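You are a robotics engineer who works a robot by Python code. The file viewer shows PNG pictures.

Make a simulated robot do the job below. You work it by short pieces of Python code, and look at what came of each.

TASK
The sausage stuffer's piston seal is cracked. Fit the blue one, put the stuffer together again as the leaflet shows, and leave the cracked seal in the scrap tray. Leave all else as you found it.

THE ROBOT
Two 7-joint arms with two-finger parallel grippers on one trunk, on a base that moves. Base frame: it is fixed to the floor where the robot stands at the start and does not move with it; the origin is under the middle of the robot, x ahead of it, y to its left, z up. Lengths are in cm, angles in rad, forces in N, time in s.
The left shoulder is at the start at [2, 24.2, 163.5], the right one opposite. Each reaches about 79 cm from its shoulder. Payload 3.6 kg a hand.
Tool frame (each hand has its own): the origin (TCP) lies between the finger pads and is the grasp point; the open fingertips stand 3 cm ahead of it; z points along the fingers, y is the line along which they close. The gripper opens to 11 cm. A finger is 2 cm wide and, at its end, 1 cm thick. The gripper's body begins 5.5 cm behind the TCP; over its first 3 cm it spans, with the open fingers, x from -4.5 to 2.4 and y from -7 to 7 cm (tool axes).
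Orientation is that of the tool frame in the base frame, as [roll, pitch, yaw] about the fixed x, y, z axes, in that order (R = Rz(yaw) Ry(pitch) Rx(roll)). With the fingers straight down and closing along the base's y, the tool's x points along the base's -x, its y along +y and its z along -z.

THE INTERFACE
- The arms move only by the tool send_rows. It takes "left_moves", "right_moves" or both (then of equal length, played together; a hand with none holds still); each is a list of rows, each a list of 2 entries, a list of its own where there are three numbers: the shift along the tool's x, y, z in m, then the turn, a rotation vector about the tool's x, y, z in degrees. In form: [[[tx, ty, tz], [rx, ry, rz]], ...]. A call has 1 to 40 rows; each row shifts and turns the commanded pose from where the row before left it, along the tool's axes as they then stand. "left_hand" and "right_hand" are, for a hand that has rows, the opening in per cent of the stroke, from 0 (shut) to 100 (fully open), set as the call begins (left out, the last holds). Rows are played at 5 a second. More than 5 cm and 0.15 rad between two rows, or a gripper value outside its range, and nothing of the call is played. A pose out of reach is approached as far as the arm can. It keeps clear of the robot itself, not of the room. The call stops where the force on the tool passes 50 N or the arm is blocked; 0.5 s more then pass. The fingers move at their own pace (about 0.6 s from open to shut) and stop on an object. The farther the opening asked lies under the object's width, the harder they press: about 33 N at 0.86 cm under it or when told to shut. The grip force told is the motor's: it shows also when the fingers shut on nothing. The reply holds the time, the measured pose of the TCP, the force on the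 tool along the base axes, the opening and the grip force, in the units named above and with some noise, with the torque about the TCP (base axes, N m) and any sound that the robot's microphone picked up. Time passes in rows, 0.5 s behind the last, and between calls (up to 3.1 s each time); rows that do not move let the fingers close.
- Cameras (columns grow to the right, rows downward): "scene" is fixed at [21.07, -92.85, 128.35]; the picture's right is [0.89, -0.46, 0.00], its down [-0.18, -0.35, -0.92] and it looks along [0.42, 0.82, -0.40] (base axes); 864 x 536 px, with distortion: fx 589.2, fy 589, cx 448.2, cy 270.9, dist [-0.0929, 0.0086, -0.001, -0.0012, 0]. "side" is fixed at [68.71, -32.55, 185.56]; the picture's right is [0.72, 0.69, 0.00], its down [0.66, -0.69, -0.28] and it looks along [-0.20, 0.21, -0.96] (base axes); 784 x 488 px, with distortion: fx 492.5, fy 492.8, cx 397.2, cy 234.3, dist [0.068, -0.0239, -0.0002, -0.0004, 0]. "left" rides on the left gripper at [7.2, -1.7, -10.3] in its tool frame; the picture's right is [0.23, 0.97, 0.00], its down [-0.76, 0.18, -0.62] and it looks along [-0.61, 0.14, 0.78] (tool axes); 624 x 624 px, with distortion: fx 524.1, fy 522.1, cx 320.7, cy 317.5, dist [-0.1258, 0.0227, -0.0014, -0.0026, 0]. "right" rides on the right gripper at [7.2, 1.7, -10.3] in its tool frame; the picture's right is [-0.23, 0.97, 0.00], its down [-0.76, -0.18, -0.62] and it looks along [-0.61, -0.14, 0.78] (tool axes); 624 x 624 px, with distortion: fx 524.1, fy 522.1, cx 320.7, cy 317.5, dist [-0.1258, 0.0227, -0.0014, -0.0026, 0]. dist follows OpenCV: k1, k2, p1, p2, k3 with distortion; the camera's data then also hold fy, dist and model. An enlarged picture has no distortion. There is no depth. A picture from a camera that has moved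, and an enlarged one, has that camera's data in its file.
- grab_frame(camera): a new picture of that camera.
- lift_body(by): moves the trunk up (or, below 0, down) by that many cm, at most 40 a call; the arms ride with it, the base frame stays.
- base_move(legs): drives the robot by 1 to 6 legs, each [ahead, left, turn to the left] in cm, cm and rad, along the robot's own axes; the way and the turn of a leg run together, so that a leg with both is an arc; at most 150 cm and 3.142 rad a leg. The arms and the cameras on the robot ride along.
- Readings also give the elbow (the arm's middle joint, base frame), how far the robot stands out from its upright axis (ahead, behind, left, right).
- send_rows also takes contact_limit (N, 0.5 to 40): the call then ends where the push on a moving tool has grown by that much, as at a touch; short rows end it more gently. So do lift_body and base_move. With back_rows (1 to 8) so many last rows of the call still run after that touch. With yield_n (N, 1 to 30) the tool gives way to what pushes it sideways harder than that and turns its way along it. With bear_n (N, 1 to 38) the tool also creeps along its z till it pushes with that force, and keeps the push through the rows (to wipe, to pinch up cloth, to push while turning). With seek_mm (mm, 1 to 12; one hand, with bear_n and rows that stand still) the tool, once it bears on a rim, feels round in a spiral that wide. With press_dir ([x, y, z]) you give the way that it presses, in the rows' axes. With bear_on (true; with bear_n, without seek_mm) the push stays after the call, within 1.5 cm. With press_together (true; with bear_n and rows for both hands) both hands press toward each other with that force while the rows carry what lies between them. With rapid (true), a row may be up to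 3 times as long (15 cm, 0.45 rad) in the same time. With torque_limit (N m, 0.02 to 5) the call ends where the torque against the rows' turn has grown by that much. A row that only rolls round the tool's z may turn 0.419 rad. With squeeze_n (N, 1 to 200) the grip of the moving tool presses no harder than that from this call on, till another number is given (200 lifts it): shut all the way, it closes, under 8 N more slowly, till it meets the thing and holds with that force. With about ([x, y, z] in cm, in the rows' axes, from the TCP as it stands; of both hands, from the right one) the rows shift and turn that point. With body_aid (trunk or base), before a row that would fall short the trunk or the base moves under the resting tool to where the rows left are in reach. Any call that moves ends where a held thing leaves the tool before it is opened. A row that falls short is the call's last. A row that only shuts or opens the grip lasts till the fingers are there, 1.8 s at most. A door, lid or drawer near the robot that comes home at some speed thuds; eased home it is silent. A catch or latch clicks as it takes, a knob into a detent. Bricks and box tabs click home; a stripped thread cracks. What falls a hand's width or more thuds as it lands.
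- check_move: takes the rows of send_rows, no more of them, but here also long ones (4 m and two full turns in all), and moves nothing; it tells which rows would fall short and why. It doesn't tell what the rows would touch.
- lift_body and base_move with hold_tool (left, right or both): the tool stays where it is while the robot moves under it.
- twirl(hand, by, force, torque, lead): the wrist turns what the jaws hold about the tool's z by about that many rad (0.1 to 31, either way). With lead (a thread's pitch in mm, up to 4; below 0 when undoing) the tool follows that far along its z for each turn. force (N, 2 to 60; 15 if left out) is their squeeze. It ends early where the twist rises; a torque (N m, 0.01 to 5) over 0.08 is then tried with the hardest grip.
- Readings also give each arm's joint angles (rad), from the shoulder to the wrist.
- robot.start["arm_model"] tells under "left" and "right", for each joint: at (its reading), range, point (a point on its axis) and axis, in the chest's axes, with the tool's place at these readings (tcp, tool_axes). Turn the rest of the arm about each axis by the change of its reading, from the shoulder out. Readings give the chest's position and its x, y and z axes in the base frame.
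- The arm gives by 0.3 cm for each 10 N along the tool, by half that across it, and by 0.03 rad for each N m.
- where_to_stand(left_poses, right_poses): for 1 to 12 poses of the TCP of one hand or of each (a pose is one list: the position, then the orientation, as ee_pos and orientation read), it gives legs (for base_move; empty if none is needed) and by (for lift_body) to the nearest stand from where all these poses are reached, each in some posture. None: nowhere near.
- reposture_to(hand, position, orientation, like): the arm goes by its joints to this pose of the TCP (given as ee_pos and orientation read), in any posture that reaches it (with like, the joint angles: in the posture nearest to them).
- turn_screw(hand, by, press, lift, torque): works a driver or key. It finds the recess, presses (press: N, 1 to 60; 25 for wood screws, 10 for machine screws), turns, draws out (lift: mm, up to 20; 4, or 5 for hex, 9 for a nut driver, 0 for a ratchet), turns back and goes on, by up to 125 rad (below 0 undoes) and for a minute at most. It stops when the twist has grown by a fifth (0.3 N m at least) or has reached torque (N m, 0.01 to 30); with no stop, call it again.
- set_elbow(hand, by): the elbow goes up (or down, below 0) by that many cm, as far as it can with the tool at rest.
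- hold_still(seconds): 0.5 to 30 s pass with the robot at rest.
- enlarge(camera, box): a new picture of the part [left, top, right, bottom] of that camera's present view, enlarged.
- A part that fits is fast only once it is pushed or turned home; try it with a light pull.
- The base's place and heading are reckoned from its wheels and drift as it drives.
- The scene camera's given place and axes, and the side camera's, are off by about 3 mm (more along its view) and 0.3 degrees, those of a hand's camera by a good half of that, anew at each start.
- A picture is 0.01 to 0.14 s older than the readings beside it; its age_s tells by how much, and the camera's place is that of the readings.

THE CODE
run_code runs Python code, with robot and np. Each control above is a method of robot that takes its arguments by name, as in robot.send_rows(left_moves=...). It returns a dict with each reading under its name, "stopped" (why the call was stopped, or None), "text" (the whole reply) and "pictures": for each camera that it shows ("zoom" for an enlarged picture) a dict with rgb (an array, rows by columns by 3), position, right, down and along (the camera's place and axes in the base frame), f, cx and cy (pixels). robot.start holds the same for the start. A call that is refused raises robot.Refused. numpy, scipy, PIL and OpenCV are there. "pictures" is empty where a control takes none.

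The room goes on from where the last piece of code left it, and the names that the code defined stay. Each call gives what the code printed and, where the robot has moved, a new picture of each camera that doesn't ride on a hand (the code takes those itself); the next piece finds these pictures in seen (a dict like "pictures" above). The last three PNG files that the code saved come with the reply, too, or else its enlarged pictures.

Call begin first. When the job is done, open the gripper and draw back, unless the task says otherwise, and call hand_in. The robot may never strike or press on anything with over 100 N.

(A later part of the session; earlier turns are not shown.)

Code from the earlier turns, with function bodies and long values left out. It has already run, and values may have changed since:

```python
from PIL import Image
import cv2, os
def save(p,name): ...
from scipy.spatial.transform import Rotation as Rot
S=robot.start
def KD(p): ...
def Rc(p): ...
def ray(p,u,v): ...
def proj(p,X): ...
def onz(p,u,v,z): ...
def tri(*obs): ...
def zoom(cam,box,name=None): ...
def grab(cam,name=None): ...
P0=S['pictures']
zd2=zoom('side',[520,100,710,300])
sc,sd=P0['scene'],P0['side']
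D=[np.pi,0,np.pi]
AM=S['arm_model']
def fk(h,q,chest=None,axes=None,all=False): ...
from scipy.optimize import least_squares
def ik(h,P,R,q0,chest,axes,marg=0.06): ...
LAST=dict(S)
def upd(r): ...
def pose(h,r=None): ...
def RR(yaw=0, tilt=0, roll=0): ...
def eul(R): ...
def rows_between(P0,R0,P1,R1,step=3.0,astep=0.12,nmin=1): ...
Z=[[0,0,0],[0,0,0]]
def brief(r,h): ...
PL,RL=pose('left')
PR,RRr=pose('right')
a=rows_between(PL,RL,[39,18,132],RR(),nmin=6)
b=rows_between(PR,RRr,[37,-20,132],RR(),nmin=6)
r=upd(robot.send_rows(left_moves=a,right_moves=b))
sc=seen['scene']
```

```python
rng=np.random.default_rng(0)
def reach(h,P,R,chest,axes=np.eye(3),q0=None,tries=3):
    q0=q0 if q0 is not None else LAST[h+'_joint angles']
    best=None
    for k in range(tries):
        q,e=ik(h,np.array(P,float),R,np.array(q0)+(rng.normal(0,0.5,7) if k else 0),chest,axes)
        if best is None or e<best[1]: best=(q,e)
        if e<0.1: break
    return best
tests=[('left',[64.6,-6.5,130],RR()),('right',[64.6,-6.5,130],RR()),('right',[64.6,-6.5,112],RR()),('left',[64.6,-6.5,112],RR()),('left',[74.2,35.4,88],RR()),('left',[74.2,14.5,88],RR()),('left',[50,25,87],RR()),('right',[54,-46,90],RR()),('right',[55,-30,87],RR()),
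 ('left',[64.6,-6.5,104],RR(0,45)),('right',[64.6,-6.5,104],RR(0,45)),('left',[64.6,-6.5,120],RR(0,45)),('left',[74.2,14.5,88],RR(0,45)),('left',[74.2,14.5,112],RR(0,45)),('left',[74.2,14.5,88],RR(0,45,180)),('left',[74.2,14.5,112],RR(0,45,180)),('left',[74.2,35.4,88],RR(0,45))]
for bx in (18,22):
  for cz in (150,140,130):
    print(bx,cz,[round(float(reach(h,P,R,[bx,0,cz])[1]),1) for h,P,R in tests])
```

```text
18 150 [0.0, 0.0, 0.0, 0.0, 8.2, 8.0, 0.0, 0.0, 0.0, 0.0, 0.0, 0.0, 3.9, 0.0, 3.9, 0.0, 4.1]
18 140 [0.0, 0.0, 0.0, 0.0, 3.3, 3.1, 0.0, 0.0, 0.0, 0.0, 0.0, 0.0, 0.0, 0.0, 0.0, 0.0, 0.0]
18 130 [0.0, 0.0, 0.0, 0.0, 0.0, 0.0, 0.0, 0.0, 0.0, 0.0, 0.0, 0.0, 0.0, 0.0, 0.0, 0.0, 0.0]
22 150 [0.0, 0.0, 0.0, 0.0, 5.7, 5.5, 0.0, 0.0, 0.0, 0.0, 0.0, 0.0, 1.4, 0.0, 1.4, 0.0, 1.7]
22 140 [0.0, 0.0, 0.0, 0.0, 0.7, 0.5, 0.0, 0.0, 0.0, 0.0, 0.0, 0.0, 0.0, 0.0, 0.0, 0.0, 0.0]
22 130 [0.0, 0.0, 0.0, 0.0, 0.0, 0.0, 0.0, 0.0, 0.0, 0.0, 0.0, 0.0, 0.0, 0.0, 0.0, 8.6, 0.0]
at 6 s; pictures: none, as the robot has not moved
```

```python
PL,RL=pose('left');PR,RRr=pose('right')
a=rows_between(PL,RL,[40,24,126],RR(),nmin=5);b=rows_between(PR,RRr,[40,-28,126],RR(),nmin=5)
r=upd(robot.send_rows(left_moves=a,right_moves=b)); brief(r,'left');brief(r,'right')
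r=upd(robot.lift_body(by=-28,hold_tool='both')); print(r['text'])
```

```text
L t=8 P=[ 39.77  24.06 126.13] ang=[-0.03 -0.06 -0.03] F=[0.  0.2 0.6] T=[-0.02 -0.06  0.  ] w=11.02 gf=0.1 stop=None
    left joints allow a turn about the tool's z of: [4.363, -1.396] | right joints allow a turn about the tool's z of: [1.571, -4.363]
R t=8 P=[ 40.1  -27.72 126.23] ang=[-0.21 -0.17 -0.09] F=[0.9 0.3 0.1] T=[ 0.01  0.   -0.03] w=11.0 gf=0.0 stop=None
    left joints allow a turn about the tool's z of: [4.363, -1.396] | right joints allow a turn about the tool's z of: [1.571, -4.363]
t: 12.5
left_ee_pos: [39.89, 24.02, 126.12]
left_orientation: [-3.141, 0.001, 3.141]
left_contact_force: [0.2, -0.8, -0.5]
left_wrist_torque: [0.01, 0.04, 0.01]
left_gripper_width: 11.02
left_finger_force: 0.0
left_joint angles: [1.541, 0.892, -1.155, 1.988, 2.651, -2.48, 2.075]
left_elbow: [25.13, 46.68, 134.86]
right_ee_pos: [40.06, -27.84, 126.21]
right_orientation: [-3.138, 0.003, 3.14]
right_contact_force: [-0.1, 0.3, 0.4]
right_wrist_torque: [0.05, 0.03, -0.01]
right_gripper_width: 11.0
right_finger_force: 0.0
right_joint angles: [1.497, 0.977, -1.103, 1.974, 2.662, -2.525, 1.998]
right_elbow: [23.1, -48.73, 134.51]
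trunk travel left (down, up): [-46.8, 29.5]
robot x, y, heading: [-0.07, -0.05, 0.003]
stands out: [45.7, 27.0, 54.0, 56.0]
chest position: [1.5, -0.01, 135.51]
chest axes: [[0.9992, 0.0, -0.0396], [0.0, 1.0, 0.0], [0.0396, 0.0, 0.9992]]
at 12 s; pictures: scene, side
```

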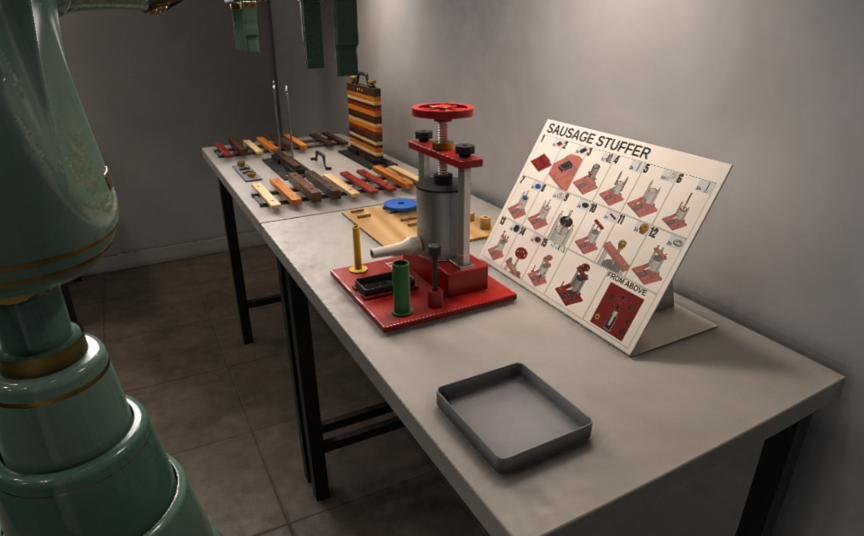

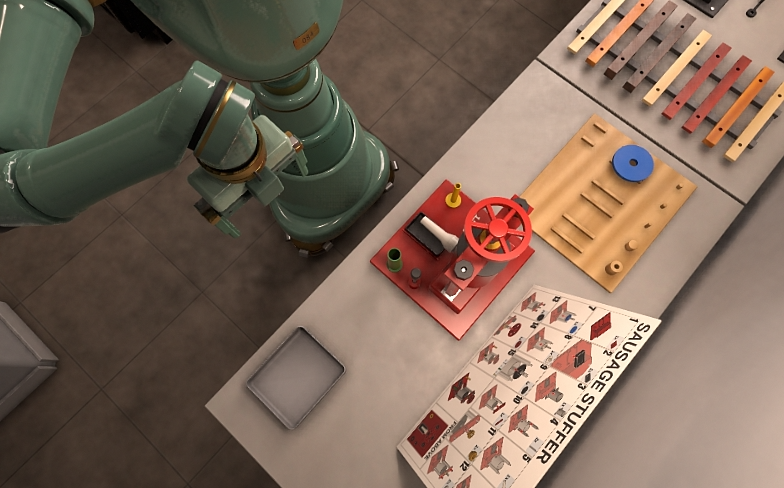

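```python
r=upd(robot.base_move(legs=[[19,0,0]])); print(r['text'])
gl=grab('left','a.png'); gr=grab('right','b.png')
```

```text
t: 15.2
left_ee_pos: [59.32, 23.79, 126.1]
left_orientation: [3.141, -0.003, 3.138]
left_contact_force: [0.2, 0.4, 0.9]
left_wrist_torque: [0.03, 0.02, 0.02]
left_gripper_width: 11.02
left_finger_force: 0.1
left_joint angles: [1.539, 0.892, -1.155, 1.988, 2.649, -2.478, 2.073]
left_elbow: [44.45, 46.51, 135.12]
right_ee_pos: [59.51, -27.93, 126.23]
right_orientation: [-3.137, 0.001, 3.139]
right_contact_force: [-0.8, -0.5, -0.1]
right_wrist_torque: [0.0, 0.01, 0.01]
right_gripper_width: 11.0
right_finger_force: 0.1
right_joint angles: [1.496, 0.977, -1.101, 1.974, 2.66, -2.524, 1.998]
right_elbow: [42.33, -48.88, 134.67]
trunk travel left (down, up): [-46.9, 29.4]
robot x, y, heading: [19.27, -0.03, 0.002]
stands out: [45.8, 30.4, 54.0, 56.0]
chest position: [20.88, -0.01, 135.53]
chest axes: [[0.9992, -0.0041, -0.0401], [0.0041, 1.0, 0.0], [0.0401, -0.0002, 0.9992]]
at 15 s; pictures: scene, side, a.png, b.png
```

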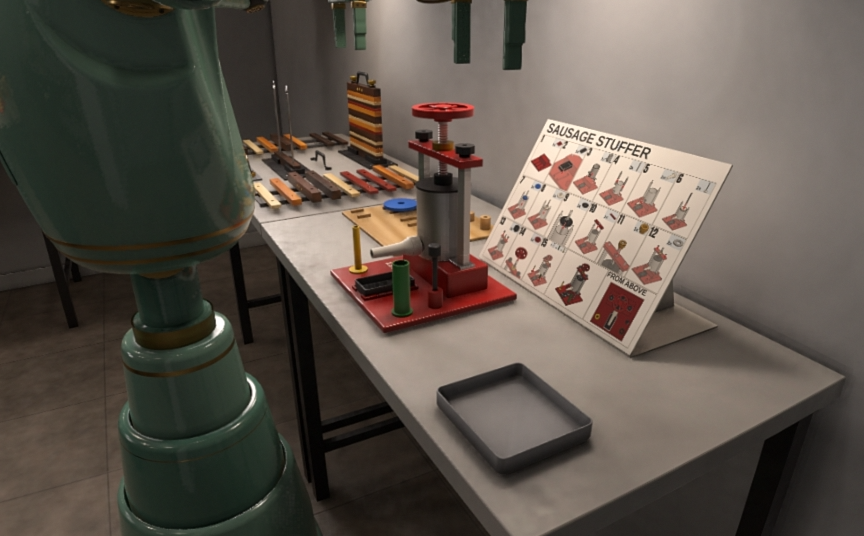

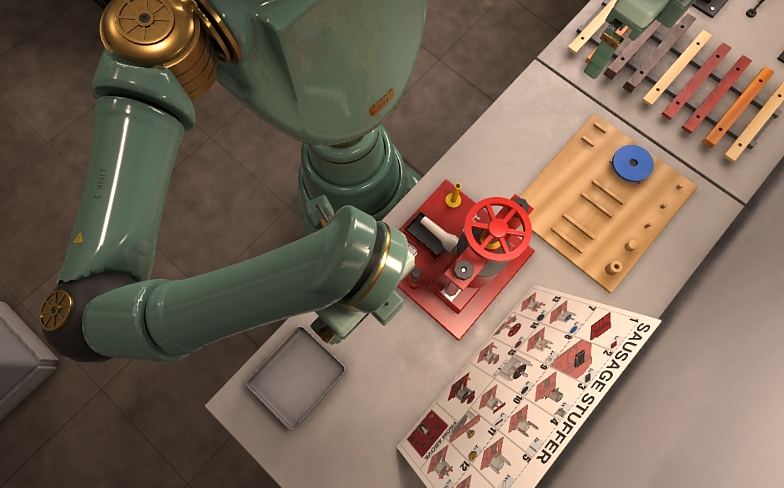

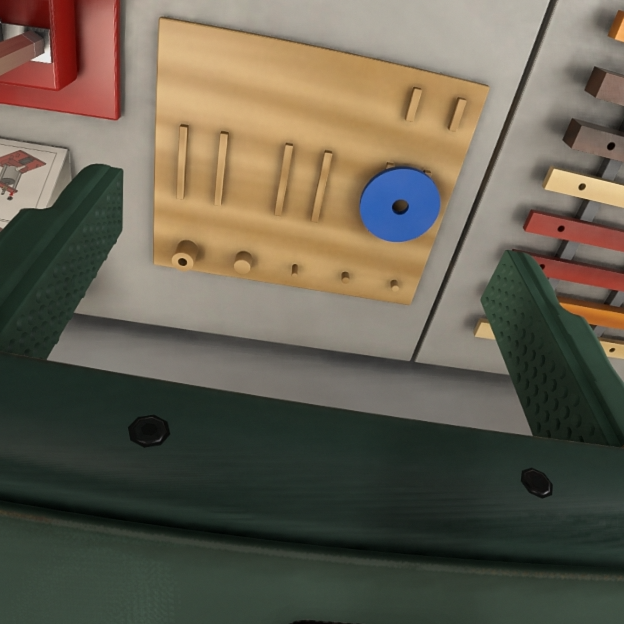

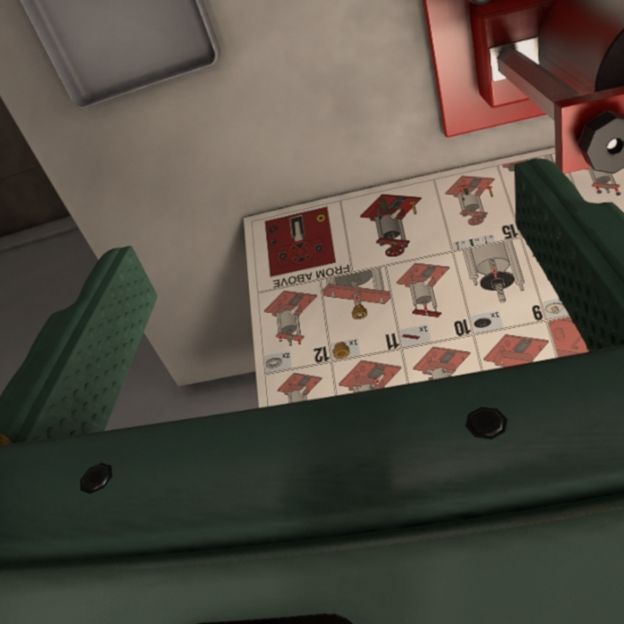

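```python
def send(h,rows,hand=None,**kw):
    a={h+'_moves':rows}
    if hand is not None: a[h+'_hand']=float(hand)
    return upd(robot.send_rows(**a,**kw))
def err(h,P,R):
    p,r=pose(h); return np.array(P,float)-p,Rot.from_matrix(r.T@R).as_rotvec()
def go(h,P,R=None,step=3.0,astep=0.12,hand=None,fix=1,tol=0.04,atol=0.003,quiet=False,hold=1,**kw):
    p,r=pose(h); R=r if R is None else R; P=np.array(P,float)
    rows=rows_between(p,r,P,R,step,astep)+[Z]*hold
    for i in range(0,len(rows),40):
        res=send(h,rows[i:i+40],hand,**kw)
        if res['stopped']: brief(res,h); return res
    for k in range(fix):
        e,a=err(h,P,R)
        if np.linalg.norm(e)<tol and np.linalg.norm(a)<atol: break
        if np.linalg.norm(e)>1.5 or np.linalg.norm(a)>0.08: print('FELL SHORT',e,a); break
        p,r=pose(h); res=send(h,rows_between(p,r,P,R)+[Z],**kw)
        if res['stopped']: break
    if not quiet: brief(res,h)
    return res
def brief(r,h):
    P,R=pose(h,r)
    rv=Rot.from_matrix(R@RR().T).as_euler('xyz',degrees=True)
    F=r.get(h+'_mean force',r[h+'_contact_force'])
    print(f"{h[0].upper()} t={r['t']:.0f} P={P} ang={rv} F={np.array(F)} T={np.array(r[h+'_wrist_torque'])} w={r[h+'_gripper_width']} gf={r[h+'_finger_force']} stop={r['stopped']}")
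    known=('t:','left_','right_','trunk travel','robot x','stands out','chest ','left joints allow','right joints allow')
    ex=[l for l in r['text'].split('\n') if l.strip() and not l.startswith(known)]
    if ex: print('   ',' | '.join(ex))
def q(h): print(h,np.array(LAST[h+'_joint angles']),'elbow',LAST[h+'_elbow'],'chest',LAST['chest position'],[l for l in LAST['text'].split('\n') if l.startswith(h+' joints allow')])
go('right',[48,-42,116],RR(),fix=0); q('right')
go('left',[62,-4,124],RR()); q('left')
V=[]
def view(h,name=None):
    p=grab(h,name); p['tool']=pose(h); p['h']=h; return p
V.append(view('left','a.png'))
```

```text
R t=17 P=[ 47.73 -41.94 115.89] ang=[-0.26 -0.17 -0.09] F=[-1.3  0.6 -0.1] T=[-0.01  0.03  0.01] w=11.0 gf=0.0 stop=None
right [ 1.07  1.7  -1.08  2.28  2.15 -1.8   1.16] elbow [22.06, -55.75, 137.2] chest [20.87, 0.03, 135.26] ["right joints allow a turn about the tool's z of: [1.92, -4.189]"]
L t=20 P=[ 62.12  -4.18 123.91] ang=[-0.09 -0.06 -0.03] F=[-0.3 -0.2  0.1] T=[-0.03  0.01  0.01] w=11.02 gf=0.1 stop=None
left [ 1.64  0.06 -1.36  1.45  2.37 -2.24  2.19] elbow [54.36, 22.83, 136.99] chest [20.9, -0.07, 135.54] ["left joints allow a turn about the tool's z of: [5.585, -1.571]"]
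at 20 s; pictures: scene, side, a.png
```

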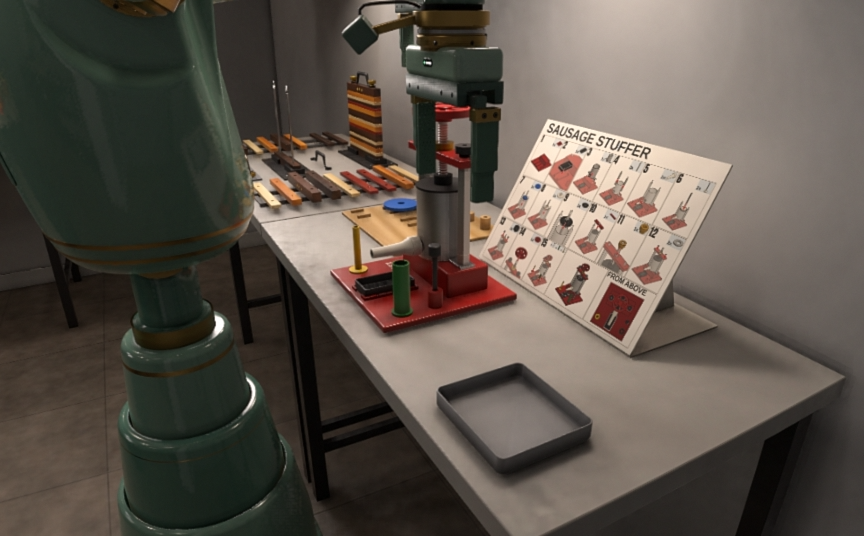

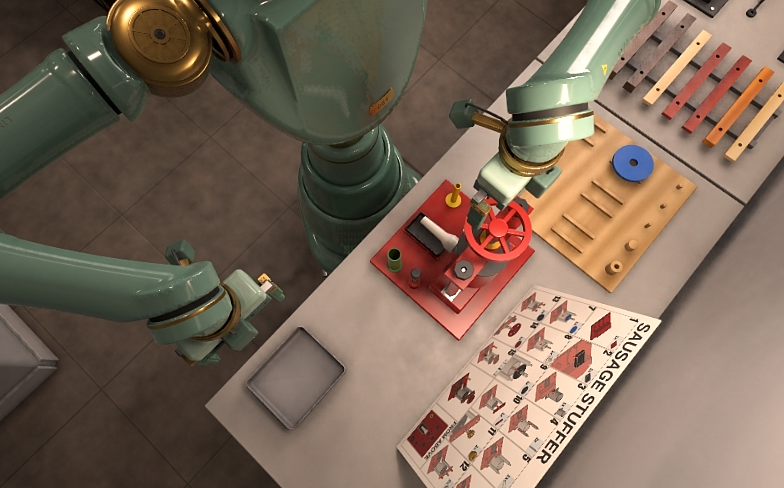

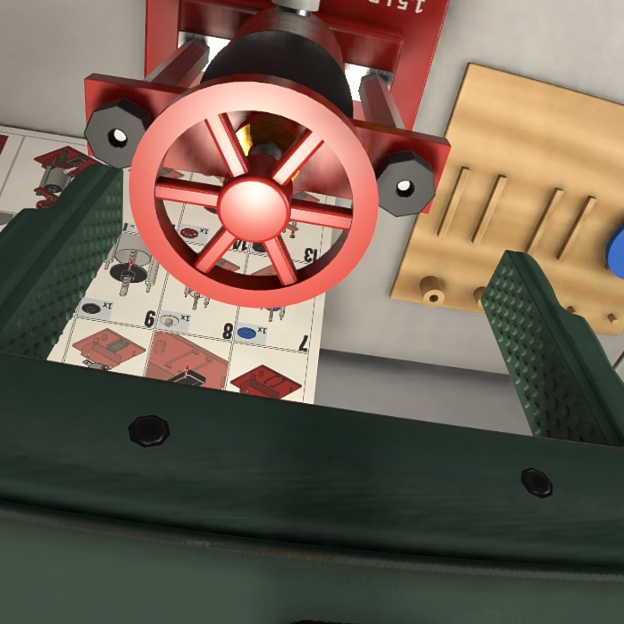

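```python
T=np.array([62,-4,124.])
r=send('left',[Z]*3); brief(r,'left')
r=send('left',[Z]*3); brief(r,'left')
for k in range(3):
    p,R=pose('left'); r=send('left',rows_between(p,R,T,RR())+[Z]*2); brief(r,'left')
def rel(h,d,n=1,hold=2,hand=None,quiet=False,**kw):
    p,R=pose(h); row=[(R.T@np.array(d,float)/n/100).tolist(),[0,0,0]]
    r=send(h,[row]*n+[Z]*hold,hand,**kw)
    if not quiet: brief(r,h)
    return r
for d in ([0.05,0,0],[0.05,0,0],[-0.05,0,0],[-0.05,0,0],[0,0.05,0],[0,-0.05,0],[0,0,2],[0,0,-2]): rel('left',d)
```

```text
L t=21 P=[ 62.11  -4.18 123.92] ang=[-0.09 -0.06 -0.03] F=[-0.11  0.41 -0.23] T=[ 0.06 -0.05 -0.02] w=11.02 gf=0.1 stop=None
L t=22 P=[ 62.11  -4.17 123.92] ang=[-0.09 -0.06 -0.03] F=[-0.15  0.03  0.1 ] T=[-0.03  0.01  0.01] w=11.02 gf=0.1 stop=None
L t=22 P=[ 61.8   -3.94 124.14] ang=[-0.09 -0.06 -0.03] F=[-0.31 -0.17 -0.38] T=[ 0.    0.02 -0.01] w=11.02 gf=0.1 stop=None
L t=23 P=[ 61.9   -4.05 123.81] ang=[-0.09 -0.06 -0.03] F=[ 0.16  0.06 -0.03] T=[-0.03  0.01 -0.02] w=11.02 gf=0.1 stop=None
L t=24 P=[ 62.2   -4.06 124.06] ang=[ 0.26  0.29 -0.09] F=[-0.35 -0.57  0.02] T=[0.   0.01 0.02] w=11.02 gf=0.0 stop=None
L t=24 P=[ 62.21  -4.05 124.04] ang=[ 0.26  0.29 -0.09] F=[ 0.26 -0.22 -0.07] T=[-0.01  0.   -0.01] w=11.02 gf=0.2 stop=None
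L t=25 P=[ 62.49  -3.93 124.06] ang=[ 0.26  0.4  -0.15] F=[ 0.07  0.43 -0.04] T=[0.   0.02 0.02] w=11.02 gf=0.0 stop=None
L t=26 P=[ 62.3   -4.11 123.96] ang=[ 0.26  0.46 -0.09] F=[ 0.25 -0.51  0.01] T=[0.03 0.02 0.05] w=11.02 gf=0.2 stop=None
L t=27 P=[ 62.3   -4.11 123.96] ang=[ 0.26  0.46 -0.09] F=[ 0.32  0.12 -0.17] T=[-0.01 -0.01 -0.03] w=11.02 gf=0.1 stop=None
L t=27 P=[ 62.31  -4.11 123.97] ang=[ 0.26  0.46 -0.09] F=[ 0.22  0.22 -0.04] T=[0.   0.   0.02] w=11.02 gf=0.1 stop=None
L t=28 P=[ 62.3   -4.11 123.97] ang=[ 0.26  0.46 -0.09] F=[-0.1   0.22 -0.13] T=[-0.06  0.01  0.  ] w=11.02 gf=0.0 stop=None
L t=29 P=[ 62.37  -4.1  126.1 ] ang=[ 0.26  0.4  -0.03] F=[-0.42  0.16  0.51] T=[-0.04 -0.03  0.03] w=11.02 gf=0.1 stop=None
L t=30 P=[ 62.3   -4.14 124.04] ang=[ 0.26  0.4  -0.03] F=[ 0.07  0.16 -0.25] T=[-0.02  0.    0.03] w=11.02 gf=0.0 stop=None
at 30 s; pictures: scene, side
```

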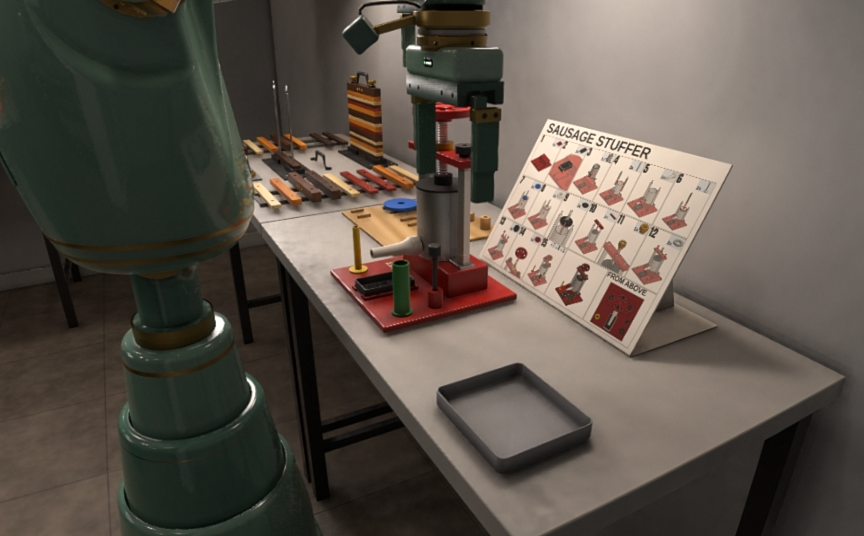

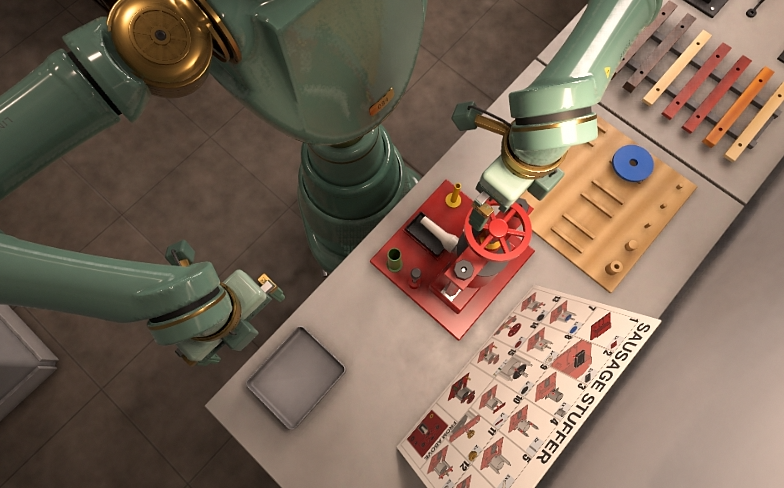

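```python
def log(r,h='left'):
    P,R=pose(h,r); qq=np.array(r[h+'_joint angles']); pf,Rf=fk(h,qq,np.array(r['chest position']),r['chest axes'])
    print(f"t={r['t']:.1f} P={P} ang={Rot.from_matrix(R@RR().T).as_euler('xyz',degrees=True)} fk-P={pf-P} q={np.round(qq*1000).astype(int)} ch={r['chest position']}")
for i in range(8):
    log(rel('left',[0.1,0,0],quiet=True))
print()
for i in range(8):
    log(rel('left',[-0.1,0,0],quiet=True))
print()
log(upd(robot.hold_still(seconds=2)))
log(upd(robot.hold_still(seconds=2)))
```

```text
t=30.7 P=[ 62.36  -4.07 123.99] ang=[ 0.26  0.29 -0.09] fk-P=[ 0.1   0.02 -0.04] q=[ 1639    58 -1365  1426  2375 -2238  2175] ch=[20.9, -0.08, 135.5]
t=31.5 P=[ 62.5   -4.11 123.8 ] ang=[ 0.32  0.4  -0.15] fk-P=[ 0.01 -0.04  0.14] q=[ 1639    54 -1365  1419  2375 -2238  2171] ch=[20.9, -0.08, 135.5]
t=32.3 P=[ 62.74  -4.06 123.94] ang=[ 0.32  0.29 -0.03] fk-P=[-0.09 -0.07  0.13] q=[ 1641    54 -1363  1415  2374 -2239  2168] ch=[20.9, -0.08, 135.5]
t=32.9 P=[ 62.68  -4.12 124.04] ang=[ 0.32  0.29 -0.03] fk-P=[0.1  0.12 0.03] q=[ 1641    56 -1363  1412  2375 -2241  2164] ch=[20.9, -0.08, 135.5]
t=33.6 P=[ 62.9   -3.97 123.92] ang=[ 0.32  0.29 -0.03] fk-P=[-0.05 -0.01  0.15] q=[ 1641    56 -1363  1410  2374 -2241  2162] ch=[20.9, -0.08, 135.5]
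t=34.3 P=[ 62.85  -4.06 124.07] ang=[ 0.32  0.29 -0.03] fk-P=[ 0.06  0.04 -0.  ] q=[ 1641    54 -1363  1405  2374 -2241  2159] ch=[20.9, -0.08, 135.5]
t=35.1 P=[ 63.13  -4.03 123.96] ang=[ 0.32  0.29 -0.03] fk-P=[-0.07  0.06  0.1 ] q=[ 1641    54 -1363  1400  2372 -2241  2154] ch=[20.9, -0.08, 135.5]
t=35.9 P=[ 63.07  -4.15 123.96] ang=[ 0.32  0.29 -0.03] fk-P=[0.07 0.11 0.09] q=[ 1641    51 -1363  1395  2370 -2241  2152] ch=[20.91, -0.08, 135.5]

t=36.6 P=[ 63.02  -4.11 123.95] ang=[ 0.32  0.29 -0.15] fk-P=[-0.03  0.03  0.11] q=[ 1641    52 -1363  1400  2372 -2239  2154] ch=[20.9, -0.08, 135.5]
t=37.3 P=[ 62.81  -3.94 123.98] ang=[ 0.32  0.29 -0.03] fk-P=[ 0.09 -0.02  0.07] q=[ 1642    56 -1365  1407  2375 -2239  2157] ch=[20.91, -0.08, 135.5]
t=38.0 P=[ 62.92  -4.08 124.08] ang=[ 0.32  0.29 -0.03] fk-P=[-0.12  0.03 -0.01] q=[ 1644    54 -1367  1408  2377 -2238  2161] ch=[20.91, -0.08, 135.5]
t=38.8 P=[ 62.69  -4.13 124.1 ] ang=[ 0.32  0.29 -0.03] fk-P=[-0.06  0.    0.02] q=[ 1646    54 -1368  1414  2379 -2236  2164] ch=[20.91, -0.09, 135.5]
t=39.7 P=[ 62.54  -3.91 124.01] ang=[ 0.32  0.29 -0.03] fk-P=[-0.01 -0.04  0.14] q=[ 1648    61 -1370  1424  2381 -2232  2168] ch=[20.9, -0.08, 135.5]
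t=40.4 P=[ 62.49  -3.88 124.06] ang=[ 0.32  0.29 -0.03] fk-P=[-0.01 -0.03  0.14] q=[ 1649    63 -1370  1428  2382 -2232  2169] ch=[20.9, -0.08, 135.5]
t=41.1 P=[ 62.36  -4.01 124.1 ] ang=[ 0.32  0.29 -0.03] fk-P=[0.06 0.08 0.05] q=[ 1648    63 -1370  1431  2381 -2231  2171] ch=[20.91, -0.07, 135.5]
t=41.8 P=[ 62.23  -3.99 124.11] ang=[ 0.32  0.29 -0.03] fk-P=[0.03 0.01 0.03] q=[ 1649    63 -1372  1436  2382 -2229  2176] ch=[20.9, -0.08, 135.5]

t=43.8 P=[ 62.24  -3.98 124.12] ang=[ 0.32  0.29 -0.03] fk-P=[ 0.02 -0.    0.02] q=[ 1649    63 -1372  1436  2382 -2229  2176] ch=[20.9, -0.08, 135.5]
t=45.8 P=[ 62.24  -3.98 124.12] ang=[ 0.32  0.29 -0.03] fk-P=[ 0.02 -0.    0.02] q=[ 1649    63 -1372  1436  2382 -2229  2176] ch=[20.9, -0.08, 135.5]
at 46 s; pictures: scene, side
```

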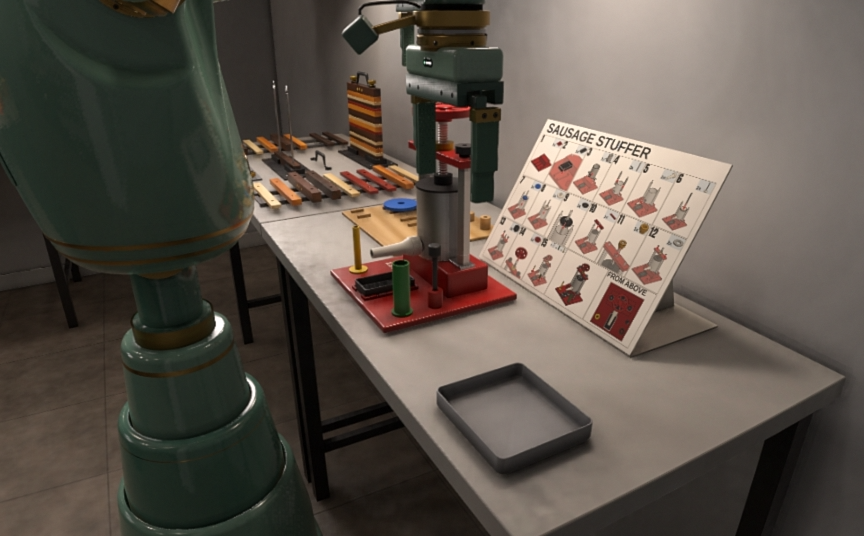

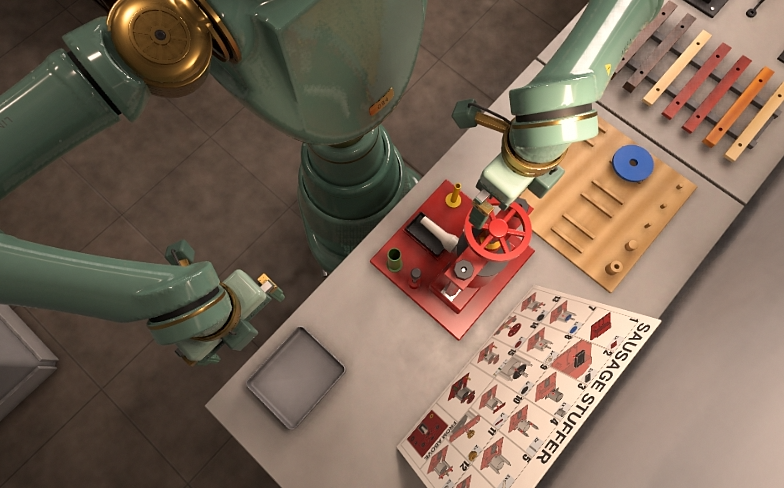

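```python
EST={}
def meas(h,r=None):
    r=r or LAST
    P,R=pose(h,r); pf,Rf=fk(h,np.array(r[h+'_joint angles']),np.array(r['chest position']),r['chest axes'])
    return P,R,pf,Rf
def mixR(R0,R1,k): return R0@Rot.from_rotvec(k*Rot.from_matrix(R0.T@R1).as_rotvec()).as_matrix()
def reset(h):
    P,R,pf,Rf=meas(h); EST[h]=dict(P=P.copy(),R=mixR(R,Rf,0.5),n=1)
for h in('left','right'): reset(h)
def apply(P,R,rows):
    P=P.copy();R=R.copy()
    for t,a in rows:
        P=P+R@np.array(t)*100; R=R@Rot.from_rotvec(np.radians(a)).as_matrix()
    return P,R
def send(h,rows,hand=None,learn=True,**kw):
    a={h+'_moves':rows}
    if hand is not None: a[h+'_hand']=float(hand)
    r=upd(robot.send_rows(**a,**kw)); E=EST[h]
    P,R=apply(E['P'],E['R'],rows); Pm,Rm,pf,Rf=meas(h)
    special=any(k in kw for k in('yield_n','bear_n','seek_mm','about'))
    if r['stopped'] or special: reset(h); return r
    E['P'],E['R']=P,R
    F=np.array(r.get(h+'_mean force',r[h+'_contact_force']))
    moved=any(np.any(np.array(x)!=0) for x in rows)
    if learn and moved and np.linalg.norm(F)<4:
        if np.linalg.norm(Pm-P)>0.6: print('  est jump',Pm-P); reset(h)
        else:
            E['n']=min(E['n']+1,14);k=1/E['n']; E['P']=P+k*(Pm-P); E['R']=mixR(R,mixR(Rm,Rf,0.5),k)
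    return r
def go(h,P,R=None,step=3.0,astep=0.12,hand=None,quiet=False,hold=1,**kw):
    E=EST[h]; R=E['R'] if R is None else R
    rows=rows_between(E['P'],E['R'],np.array(P,float),R,step,astep)+[Z]*hold
    for i in range(0,len(rows),40):
        res=send(h,rows[i:i+40],hand,**kw)
        if res['stopped']: break
    if not quiet or res['stopped']: brief(res,h)
    return res
def rel(h,d,n=1,hold=2,hand=None,quiet=False,**kw):
    R=EST[h]['R']; row=[(R.T@np.array(d,float)/n/100).tolist(),[0,0,0]]
    r=send(h,[row]*n+[Z]*hold,hand,**kw)
    if not quiet or r['stopped']: brief(r,h)
    return r
def view(h,name=None):
    p=grab(h,name); p['tool']=pose(h); p['est']=(EST[h]['P'].copy(),EST[h]['R'].copy()); p['fk']=meas(h)[2:]; p['h']=h; return p
tests=[]
for i,d in enumerate([[0.3,0,0],[0,0.3,0],[-0.3,0,0],[0,-0.3,0]]*3):
    rel('left',d,quiet=True); p=view('left'); P,R=pose('left')
    tests.append(p)
    print('est',EST['left']['P'],'meas',P,'cam in tool',R.T@(p['position']-P),'cam',p['position'],'along',np.round(p['along']*1000,1))
```

```text
est [ 62.45  -4.   124.08] meas [ 62.35  -4.01 124.04] cam in tool [  7.16  -1.65 -10.34] cam [ 55.27  -5.71 134.43] along [ 602.7  144.1 -784.9]
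est [ 62.47  -3.66 123.99] meas [ 62.53  -3.58 123.8 ] cam in tool [  7.23  -1.67 -10.26] cam [ 55.36  -5.27 134.1 ] along [ 603.1  143.8 -784.6]
est [ 62.17  -3.64 123.97] meas [ 62.15  -3.59 123.92] cam in tool [  7.22  -1.74 -10.26] cam [ 54.99  -5.36 134.22] along [ 601.9  144.5 -785.4]
est [ 62.18  -3.95 123.97] meas [ 62.23  -3.98 123.96] cam in tool [  7.3   -1.65 -10.35] cam [ 54.99  -5.66 134.35] along [ 604.1  142.1 -784.2]
est [ 62.49  -3.96 123.97] meas [ 62.56  -4.   123.95] cam in tool [  7.31  -1.65 -10.34] cam [ 55.32  -5.69 134.33] along [ 603.7  143.1 -784.3]
est [ 62.49  -3.66 123.94] meas [ 62.48  -3.66 123.81] cam in tool [  7.25  -1.66 -10.27] cam [ 55.29  -5.36 134.11] along [ 602.   143.6 -785.4]
est [ 62.21  -3.66 123.94] meas [ 62.31  -3.65 123.94] cam in tool [  7.29  -1.61 -10.23] cam [ 55.08  -5.3  134.2 ] along [ 603.8  143.1 -784.2]
est [ 62.21  -3.95 123.94] meas [ 62.2   -3.94 123.96] cam in tool [  7.3   -1.85 -10.29] cam [ 54.96  -5.83 134.28] along [ 601.7  144.5 -785.6]
est [ 62.51  -3.97 123.94] meas [ 62.53  -4.1  123.93] cam in tool [  7.15  -1.56 -10.32] cam [ 55.45  -5.71 134.29] along [ 602.3  142.5 -785.4]
est [ 62.5   -3.67 123.94] meas [ 62.47  -3.67 123.94] cam in tool [  7.22  -1.84 -10.4 ] cam [ 55.29  -5.55 134.36] along [ 602.6  144.2 -784.9]
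est [ 62.21  -3.67 123.95] meas [ 62.25  -3.73 124.  ] cam in tool [  7.24  -1.68 -10.27] cam [ 55.05  -5.45 134.29] along [ 601.7  144.2 -785.6]
est [ 62.21  -3.98 123.95] meas [ 62.21  -4.08 124.04] cam in tool [  7.18  -1.66 -10.31] cam [ 55.07  -5.78 134.37] along [ 602.5  142.9 -785.3]
at 55 s; pictures: scene, side
```

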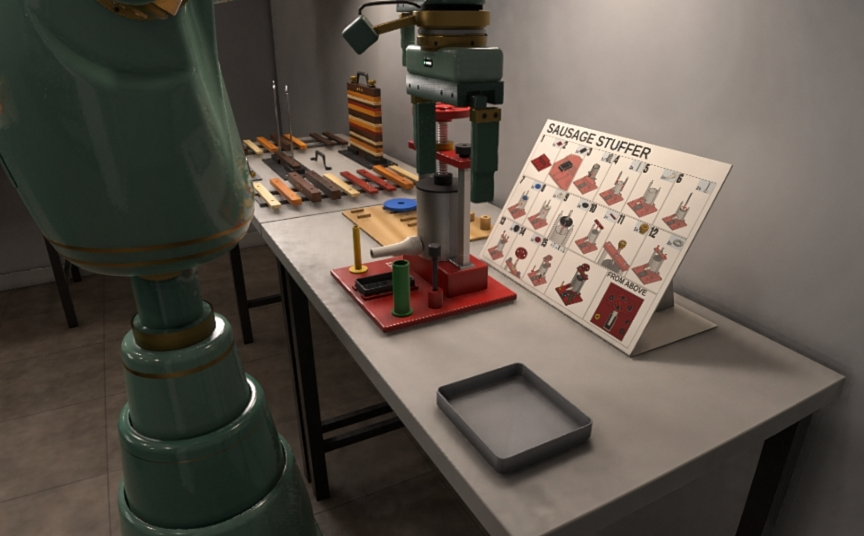

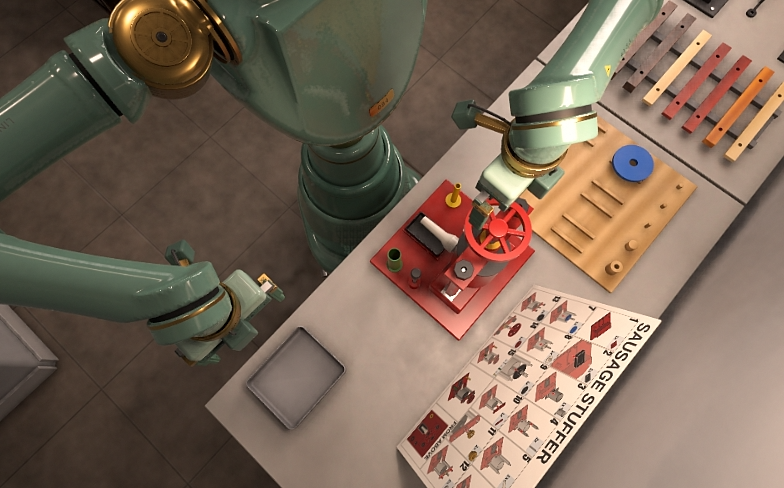

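```python
# nominal mount from the average of given places
def mount_from(views):
    ts=[];Rs=[]
    for p in views:
        P,R=p['est']; ts.append(R.T@(p['position']-P)); Rs.append(R.T@Rc(p))
    return np.mean(ts,0),Rot.from_matrix(np.array(Rs)).mean().as_matrix()
CV=[]
poses=[([62,-6,123],RR()),([67,-6,125],RR(0,-12)),([64.6,-8,123],RR(45)),([64.6,-6,123],RR(75)),([64.6,-6,126],RR(30,15)),([60,-6,124],RR(0,18)),([64.6,-4,123],RR(-45)),([64.6,-4,123],RR(-90)),([66,-5,124],RR(-135)),([67,-7,123],RR(-180)),([64.6,-4,126],RR(-90,15)),([64.6,-6.5,126],RR(-20,0))]
for P,R in poses:
    r=go('left',P,R,hold=2); CV.append(view('left'))
    if r['stopped']: break
q('left')
def sheet(ims,name,cols=4,size=416):
    ims=[cv2.resize(np.asarray(i['rgb'] if isinstance(i,dict) else i),(size,size),interpolation=cv2.INTER_AREA) for i in ims]
    while len(ims)%cols: ims.append(np.zeros_like(ims[0]))
    Image.fromarray(np.vstack([np.hstack(ims[i:i+cols]) for i in range(0,len(ims),cols)])).save(name)
sheet(CV,'a.png')
print(mount_from(CV+tests))
```

```text
L t=56 P=[ 62.12  -6.15 123.02] ang=[ 0.09 -0.11  0.38] F=[ 0.37 -0.44  0.11] T=[-0.04  0.03  0.01] w=11.02 gf=0.0 stop=None
L t=57 P=[ 66.74  -6.12 125.12] ang=[-0.21 11.8   0.26] F=[ 0.77 -0.11  0.29] T=[0.03 0.01 0.02] w=11.02 gf=0.1 stop=None
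L t=60 P=[ 64.59  -7.95 123.02] ang=[-0.09 -0.11 45.18] F=[-0.15 -0.16  0.08] T=[ 0.   -0.02  0.01] w=11.02 gf=0.1 stop=None
L t=61 P=[ 64.74  -6.   123.05] ang=[ 0.03 -0.34 75.44] F=[-0.38  0.45 -0.29] T=[0.03 0.02 0.03] w=11.02 gf=0.1 stop=None
L t=63 P=[ 64.69  -6.14 125.94] ang=[  0.09 -14.9   30.06] F=[-0.04  0.16 -0.45] T=[0.   0.03 0.  ] w=11.02 gf=0.1 stop=None
L t=64 P=[ 60.02  -6.16 123.96] ang=[  0.03 -18.05   0.26] F=[0.26 0.13 0.19] T=[ 0.03 -0.04 -0.02] w=11.02 gf=0.2 stop=None
L t=67 P=[ 64.67  -4.07 123.01] ang=[  0.09  -0.06 -44.9 ] F=[-0.14  0.23  0.26] T=[-0.01  0.    0.04] w=11.02 gf=0.0 stop=None
L t=68 P=[ 64.66  -4.02 123.06] ang=[  0.09   0.   -90.05] F=[-0.16 -0.1   0.55] T=[ 0.01 -0.03  0.01] w=11.02 gf=0.1 stop=None
L t=71 P=[ 66.22  -5.15 123.9 ] ang=[  -0.03    0.29 -134.97] F=[-0.07 -0.18 -0.13] T=[-0.01  0.01 -0.01] w=11.02 gf=0.1 stop=None
L t=73 P=[ 66.86  -6.99 123.02] ang=[  -0.15    0.29 -179.83] F=[-0.27 -0.1   0.08] T=[-0.01 -0.02 -0.01] w=11.02 gf=0.1 stop=None
L t=76 P=[ 64.55  -4.03 125.93] ang=[  0.02 -14.9  -89.82] F=[-0.12  0.07  0.2 ] T=[-0.02 -0.01  0.01] w=11.02 gf=0.0 stop=None
L t=79 P=[ 64.58  -6.36 126.04] ang=[  0.15  -0.11 -19.8 ] F=[-0.11 -0.08 -0.08] T=[0.01 0.01 0.01] w=11.02 gf=0.0 stop=None
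left [ 1.95 -0.04 -1.72  1.22  2.53 -1.87  1.48] elbow [52.62, 19.97, 145.03] chest [20.81, -0.02, 135.09] ["left joints allow a turn about the tool's z of: [5.061, -1.745]"]
(array([  7.24,  -1.71, -10.29]), array([[ 0.23, -0.76, -0.61],
       [ 0.97,  0.18,  0.14],
       [ 0.  , -0.62,  0.78]]))
at 79 s; pictures: scene, side, a.png
```

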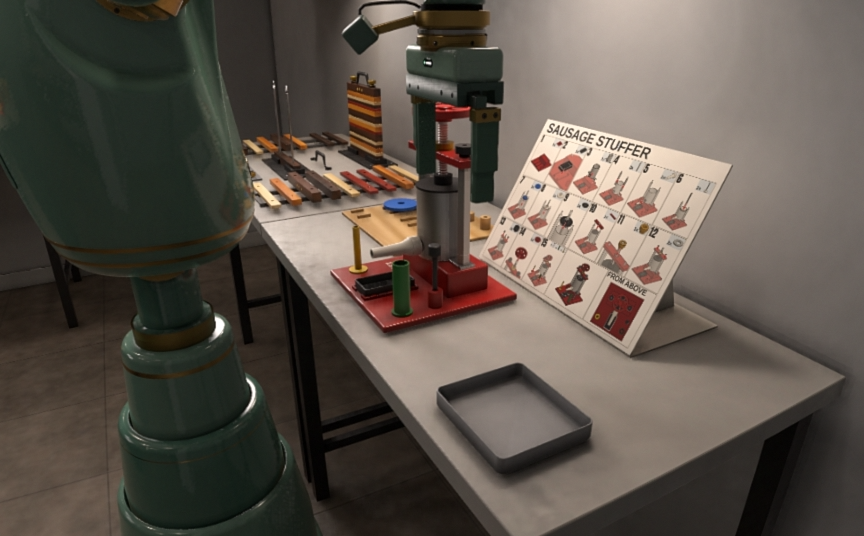

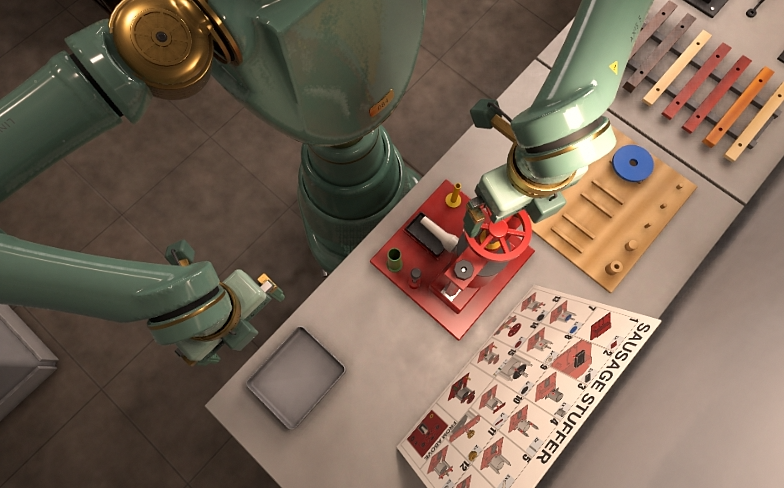

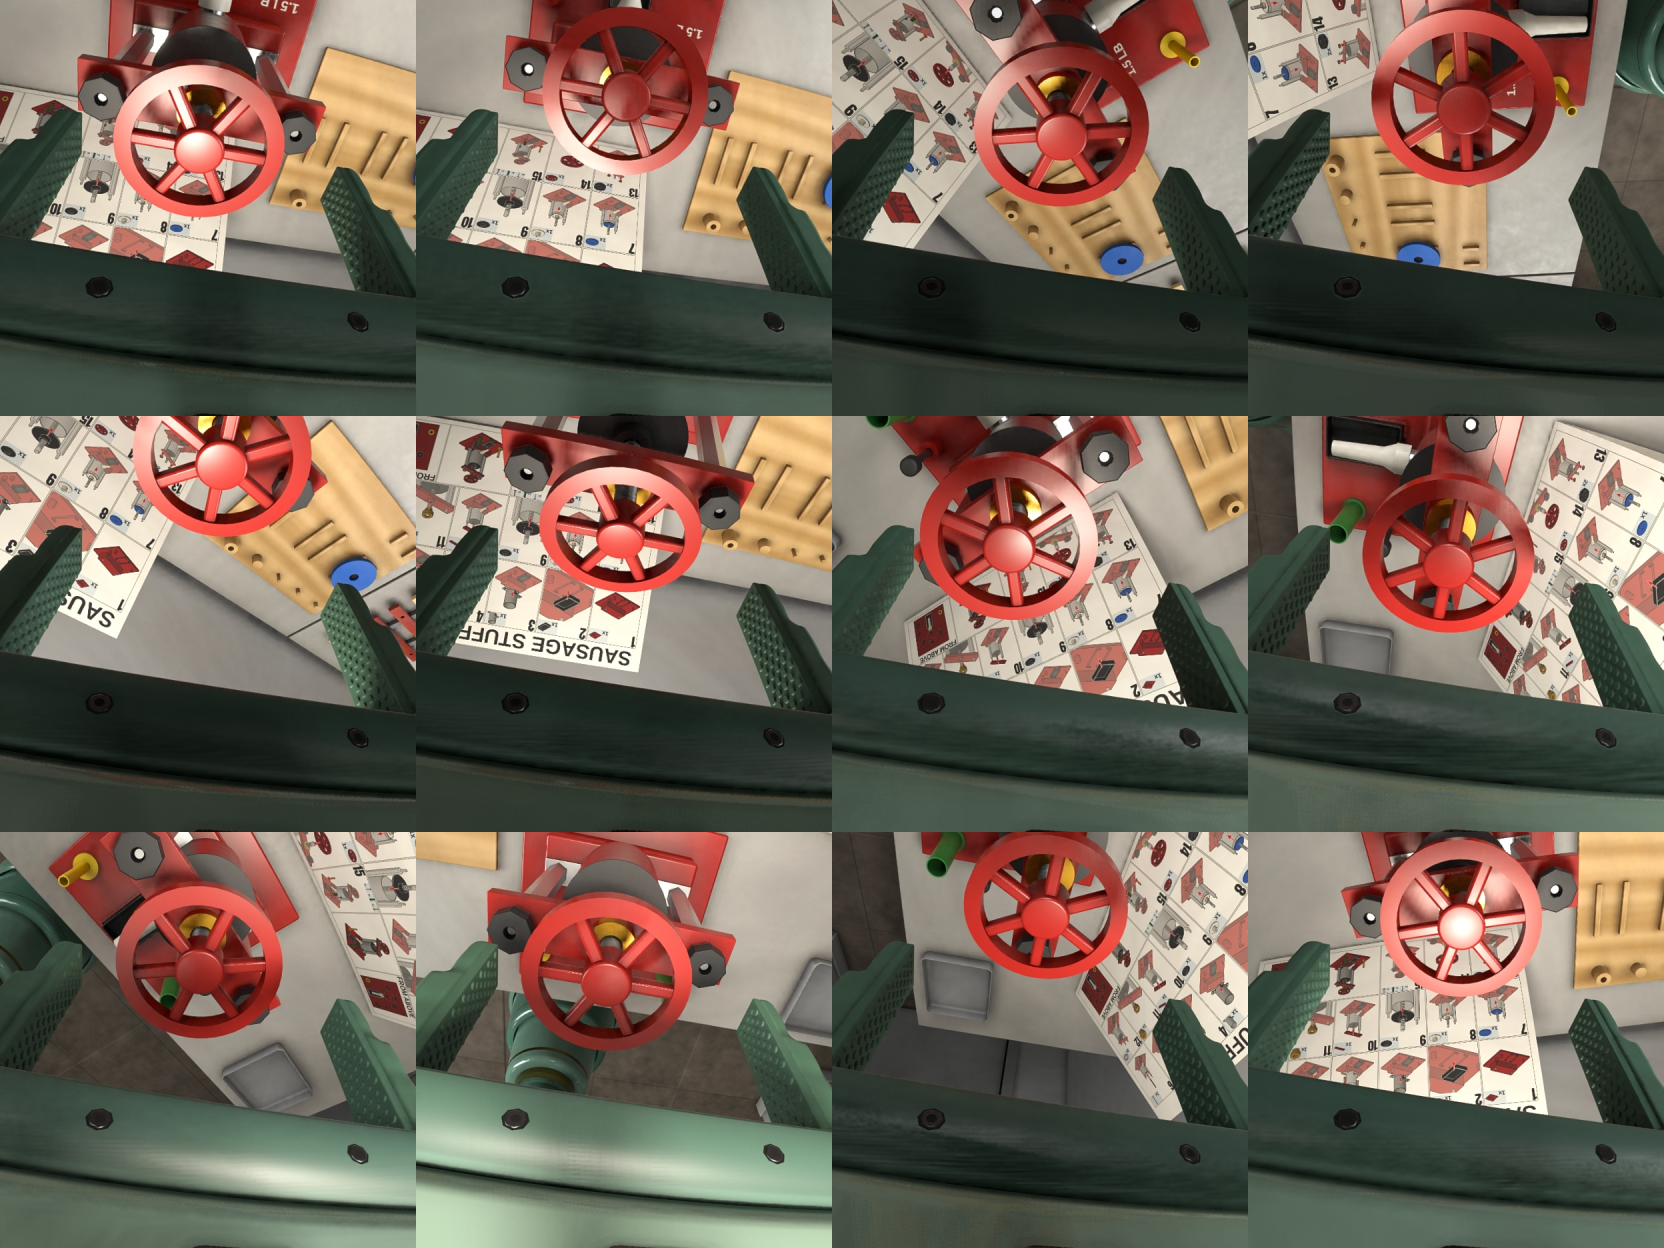

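```python
from scipy.ndimage import map_coordinates, gaussian_filter
MT={'left':mount_from(CV+tests)}
def recam(p,P=None,R=None,mt=None):
    if P is None: P,R=p['est']
    t,Rm=mt or MT[p['h']]; o=dict(p); o['position']=P+R@t; C=R@Rm; o['right'],o['down'],o['along']=C[:,0],C[:,1],C[:,2]; return o
hub=np.array([(201,152),(204,96),(230,134),(215,110),(222,51),(205,123),(177,135),(200,151),(201,140),(190,154),(213,86),(213,96)])*1.5+0.25
X,res=tri(*[(recam(p),*uv) for p,uv in zip(CV,hub)]); print(X,res)
def circ(c,r,ang): return np.array(c)+r*np.c_[np.cos(ang),np.sin(ang),0*ang]
def edges(p,pts,nrm_pts,w=4,minstr=6):
    im=p.get('_sm')
    if im is None: im=p['_sm']=gaussian_filter(np.asarray(p['rgb'],float),(0.7,0.7,0))
    uv=np.atleast_2d(proj(p,pts)); n=np.atleast_2d(proj(p,nrm_pts))-uv; n/=np.linalg.norm(n,axis=1,keepdims=True)
    s=np.arange(-w,w+0.01,0.25); out=[];ok=[]
    H,W=im.shape[:2]
    for a,b in zip(uv,n):
        L=a+s[:,None]*b
        if L.min()<1 or L[:,0].max()>W-2 or L[:,1].max()>H-2: out.append(a);ok.append(False);continue
        v=np.stack([map_coordinates(im[...,c],[L[:,1],L[:,0]],order=1) for c in range(3)],1)
        g=np.linalg.norm(v[4:]-v[:-4],axis=1); i=np.argmax(g)
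        good=g[i]>minstr and 0<i<len(g)-1
        lo,hi=max(i-3,0),min(i+4,len(g)); ww=np.maximum(g[lo:hi]-0.6*g[i],0); si=(s[2:-2][lo:hi]@ww)/max(ww.sum(),1e-9)
        out.append(a+si*b);ok.append(good)
    return np.array(out),np.array(ok)
def draw(p,sets,name=None,scale=1,box=None):
    im=np.asarray(p['rgb']).copy()
    x0,y0=(box[0],box[1]) if box else (0,0)
    if box: im=im[box[1]:box[3],box[0]:box[2]]
    im=cv2.resize(im,None,fx=scale,fy=scale,interpolation=cv2.INTER_CUBIC)
    cols=[(0,255,0),(0,255,255),(255,0,255),(255,255,0),(255,255,255)]
    for k,pts in enumerate(sets):
        pts=np.atleast_2d(pts); uv=np.atleast_2d(proj(p,pts)) if pts.shape[1]==3 else pts
        for u,v in uv:
            cv2.circle(im,(int(round(((u-x0+0.5)*scale-0.5)*16)),int(round(((v-y0+0.5)*scale-0.5)*16))),16,cols[k%5],-1,cv2.LINE_AA,4)
    if name: Image.fromarray(im).save(name)
    return im
A=np.linspace(0,2*np.pi,60,endpoint=False)
sheet([draw(recam(p),[circ(X-[0,0,0.15],4.5,A),circ(X-[0,0,0.15],3.6,A)]) for p in CV[:6]],'a.png',3,560)
```

```text
[ 64.49  -6.34 115.68] [0.17, 0.51, 0.22, 0.09, 0.21, 0.26, 0.05, 0.16, 0.17, 0.18, 0.07, 0.25]
at 79 s; pictures: a.png
```

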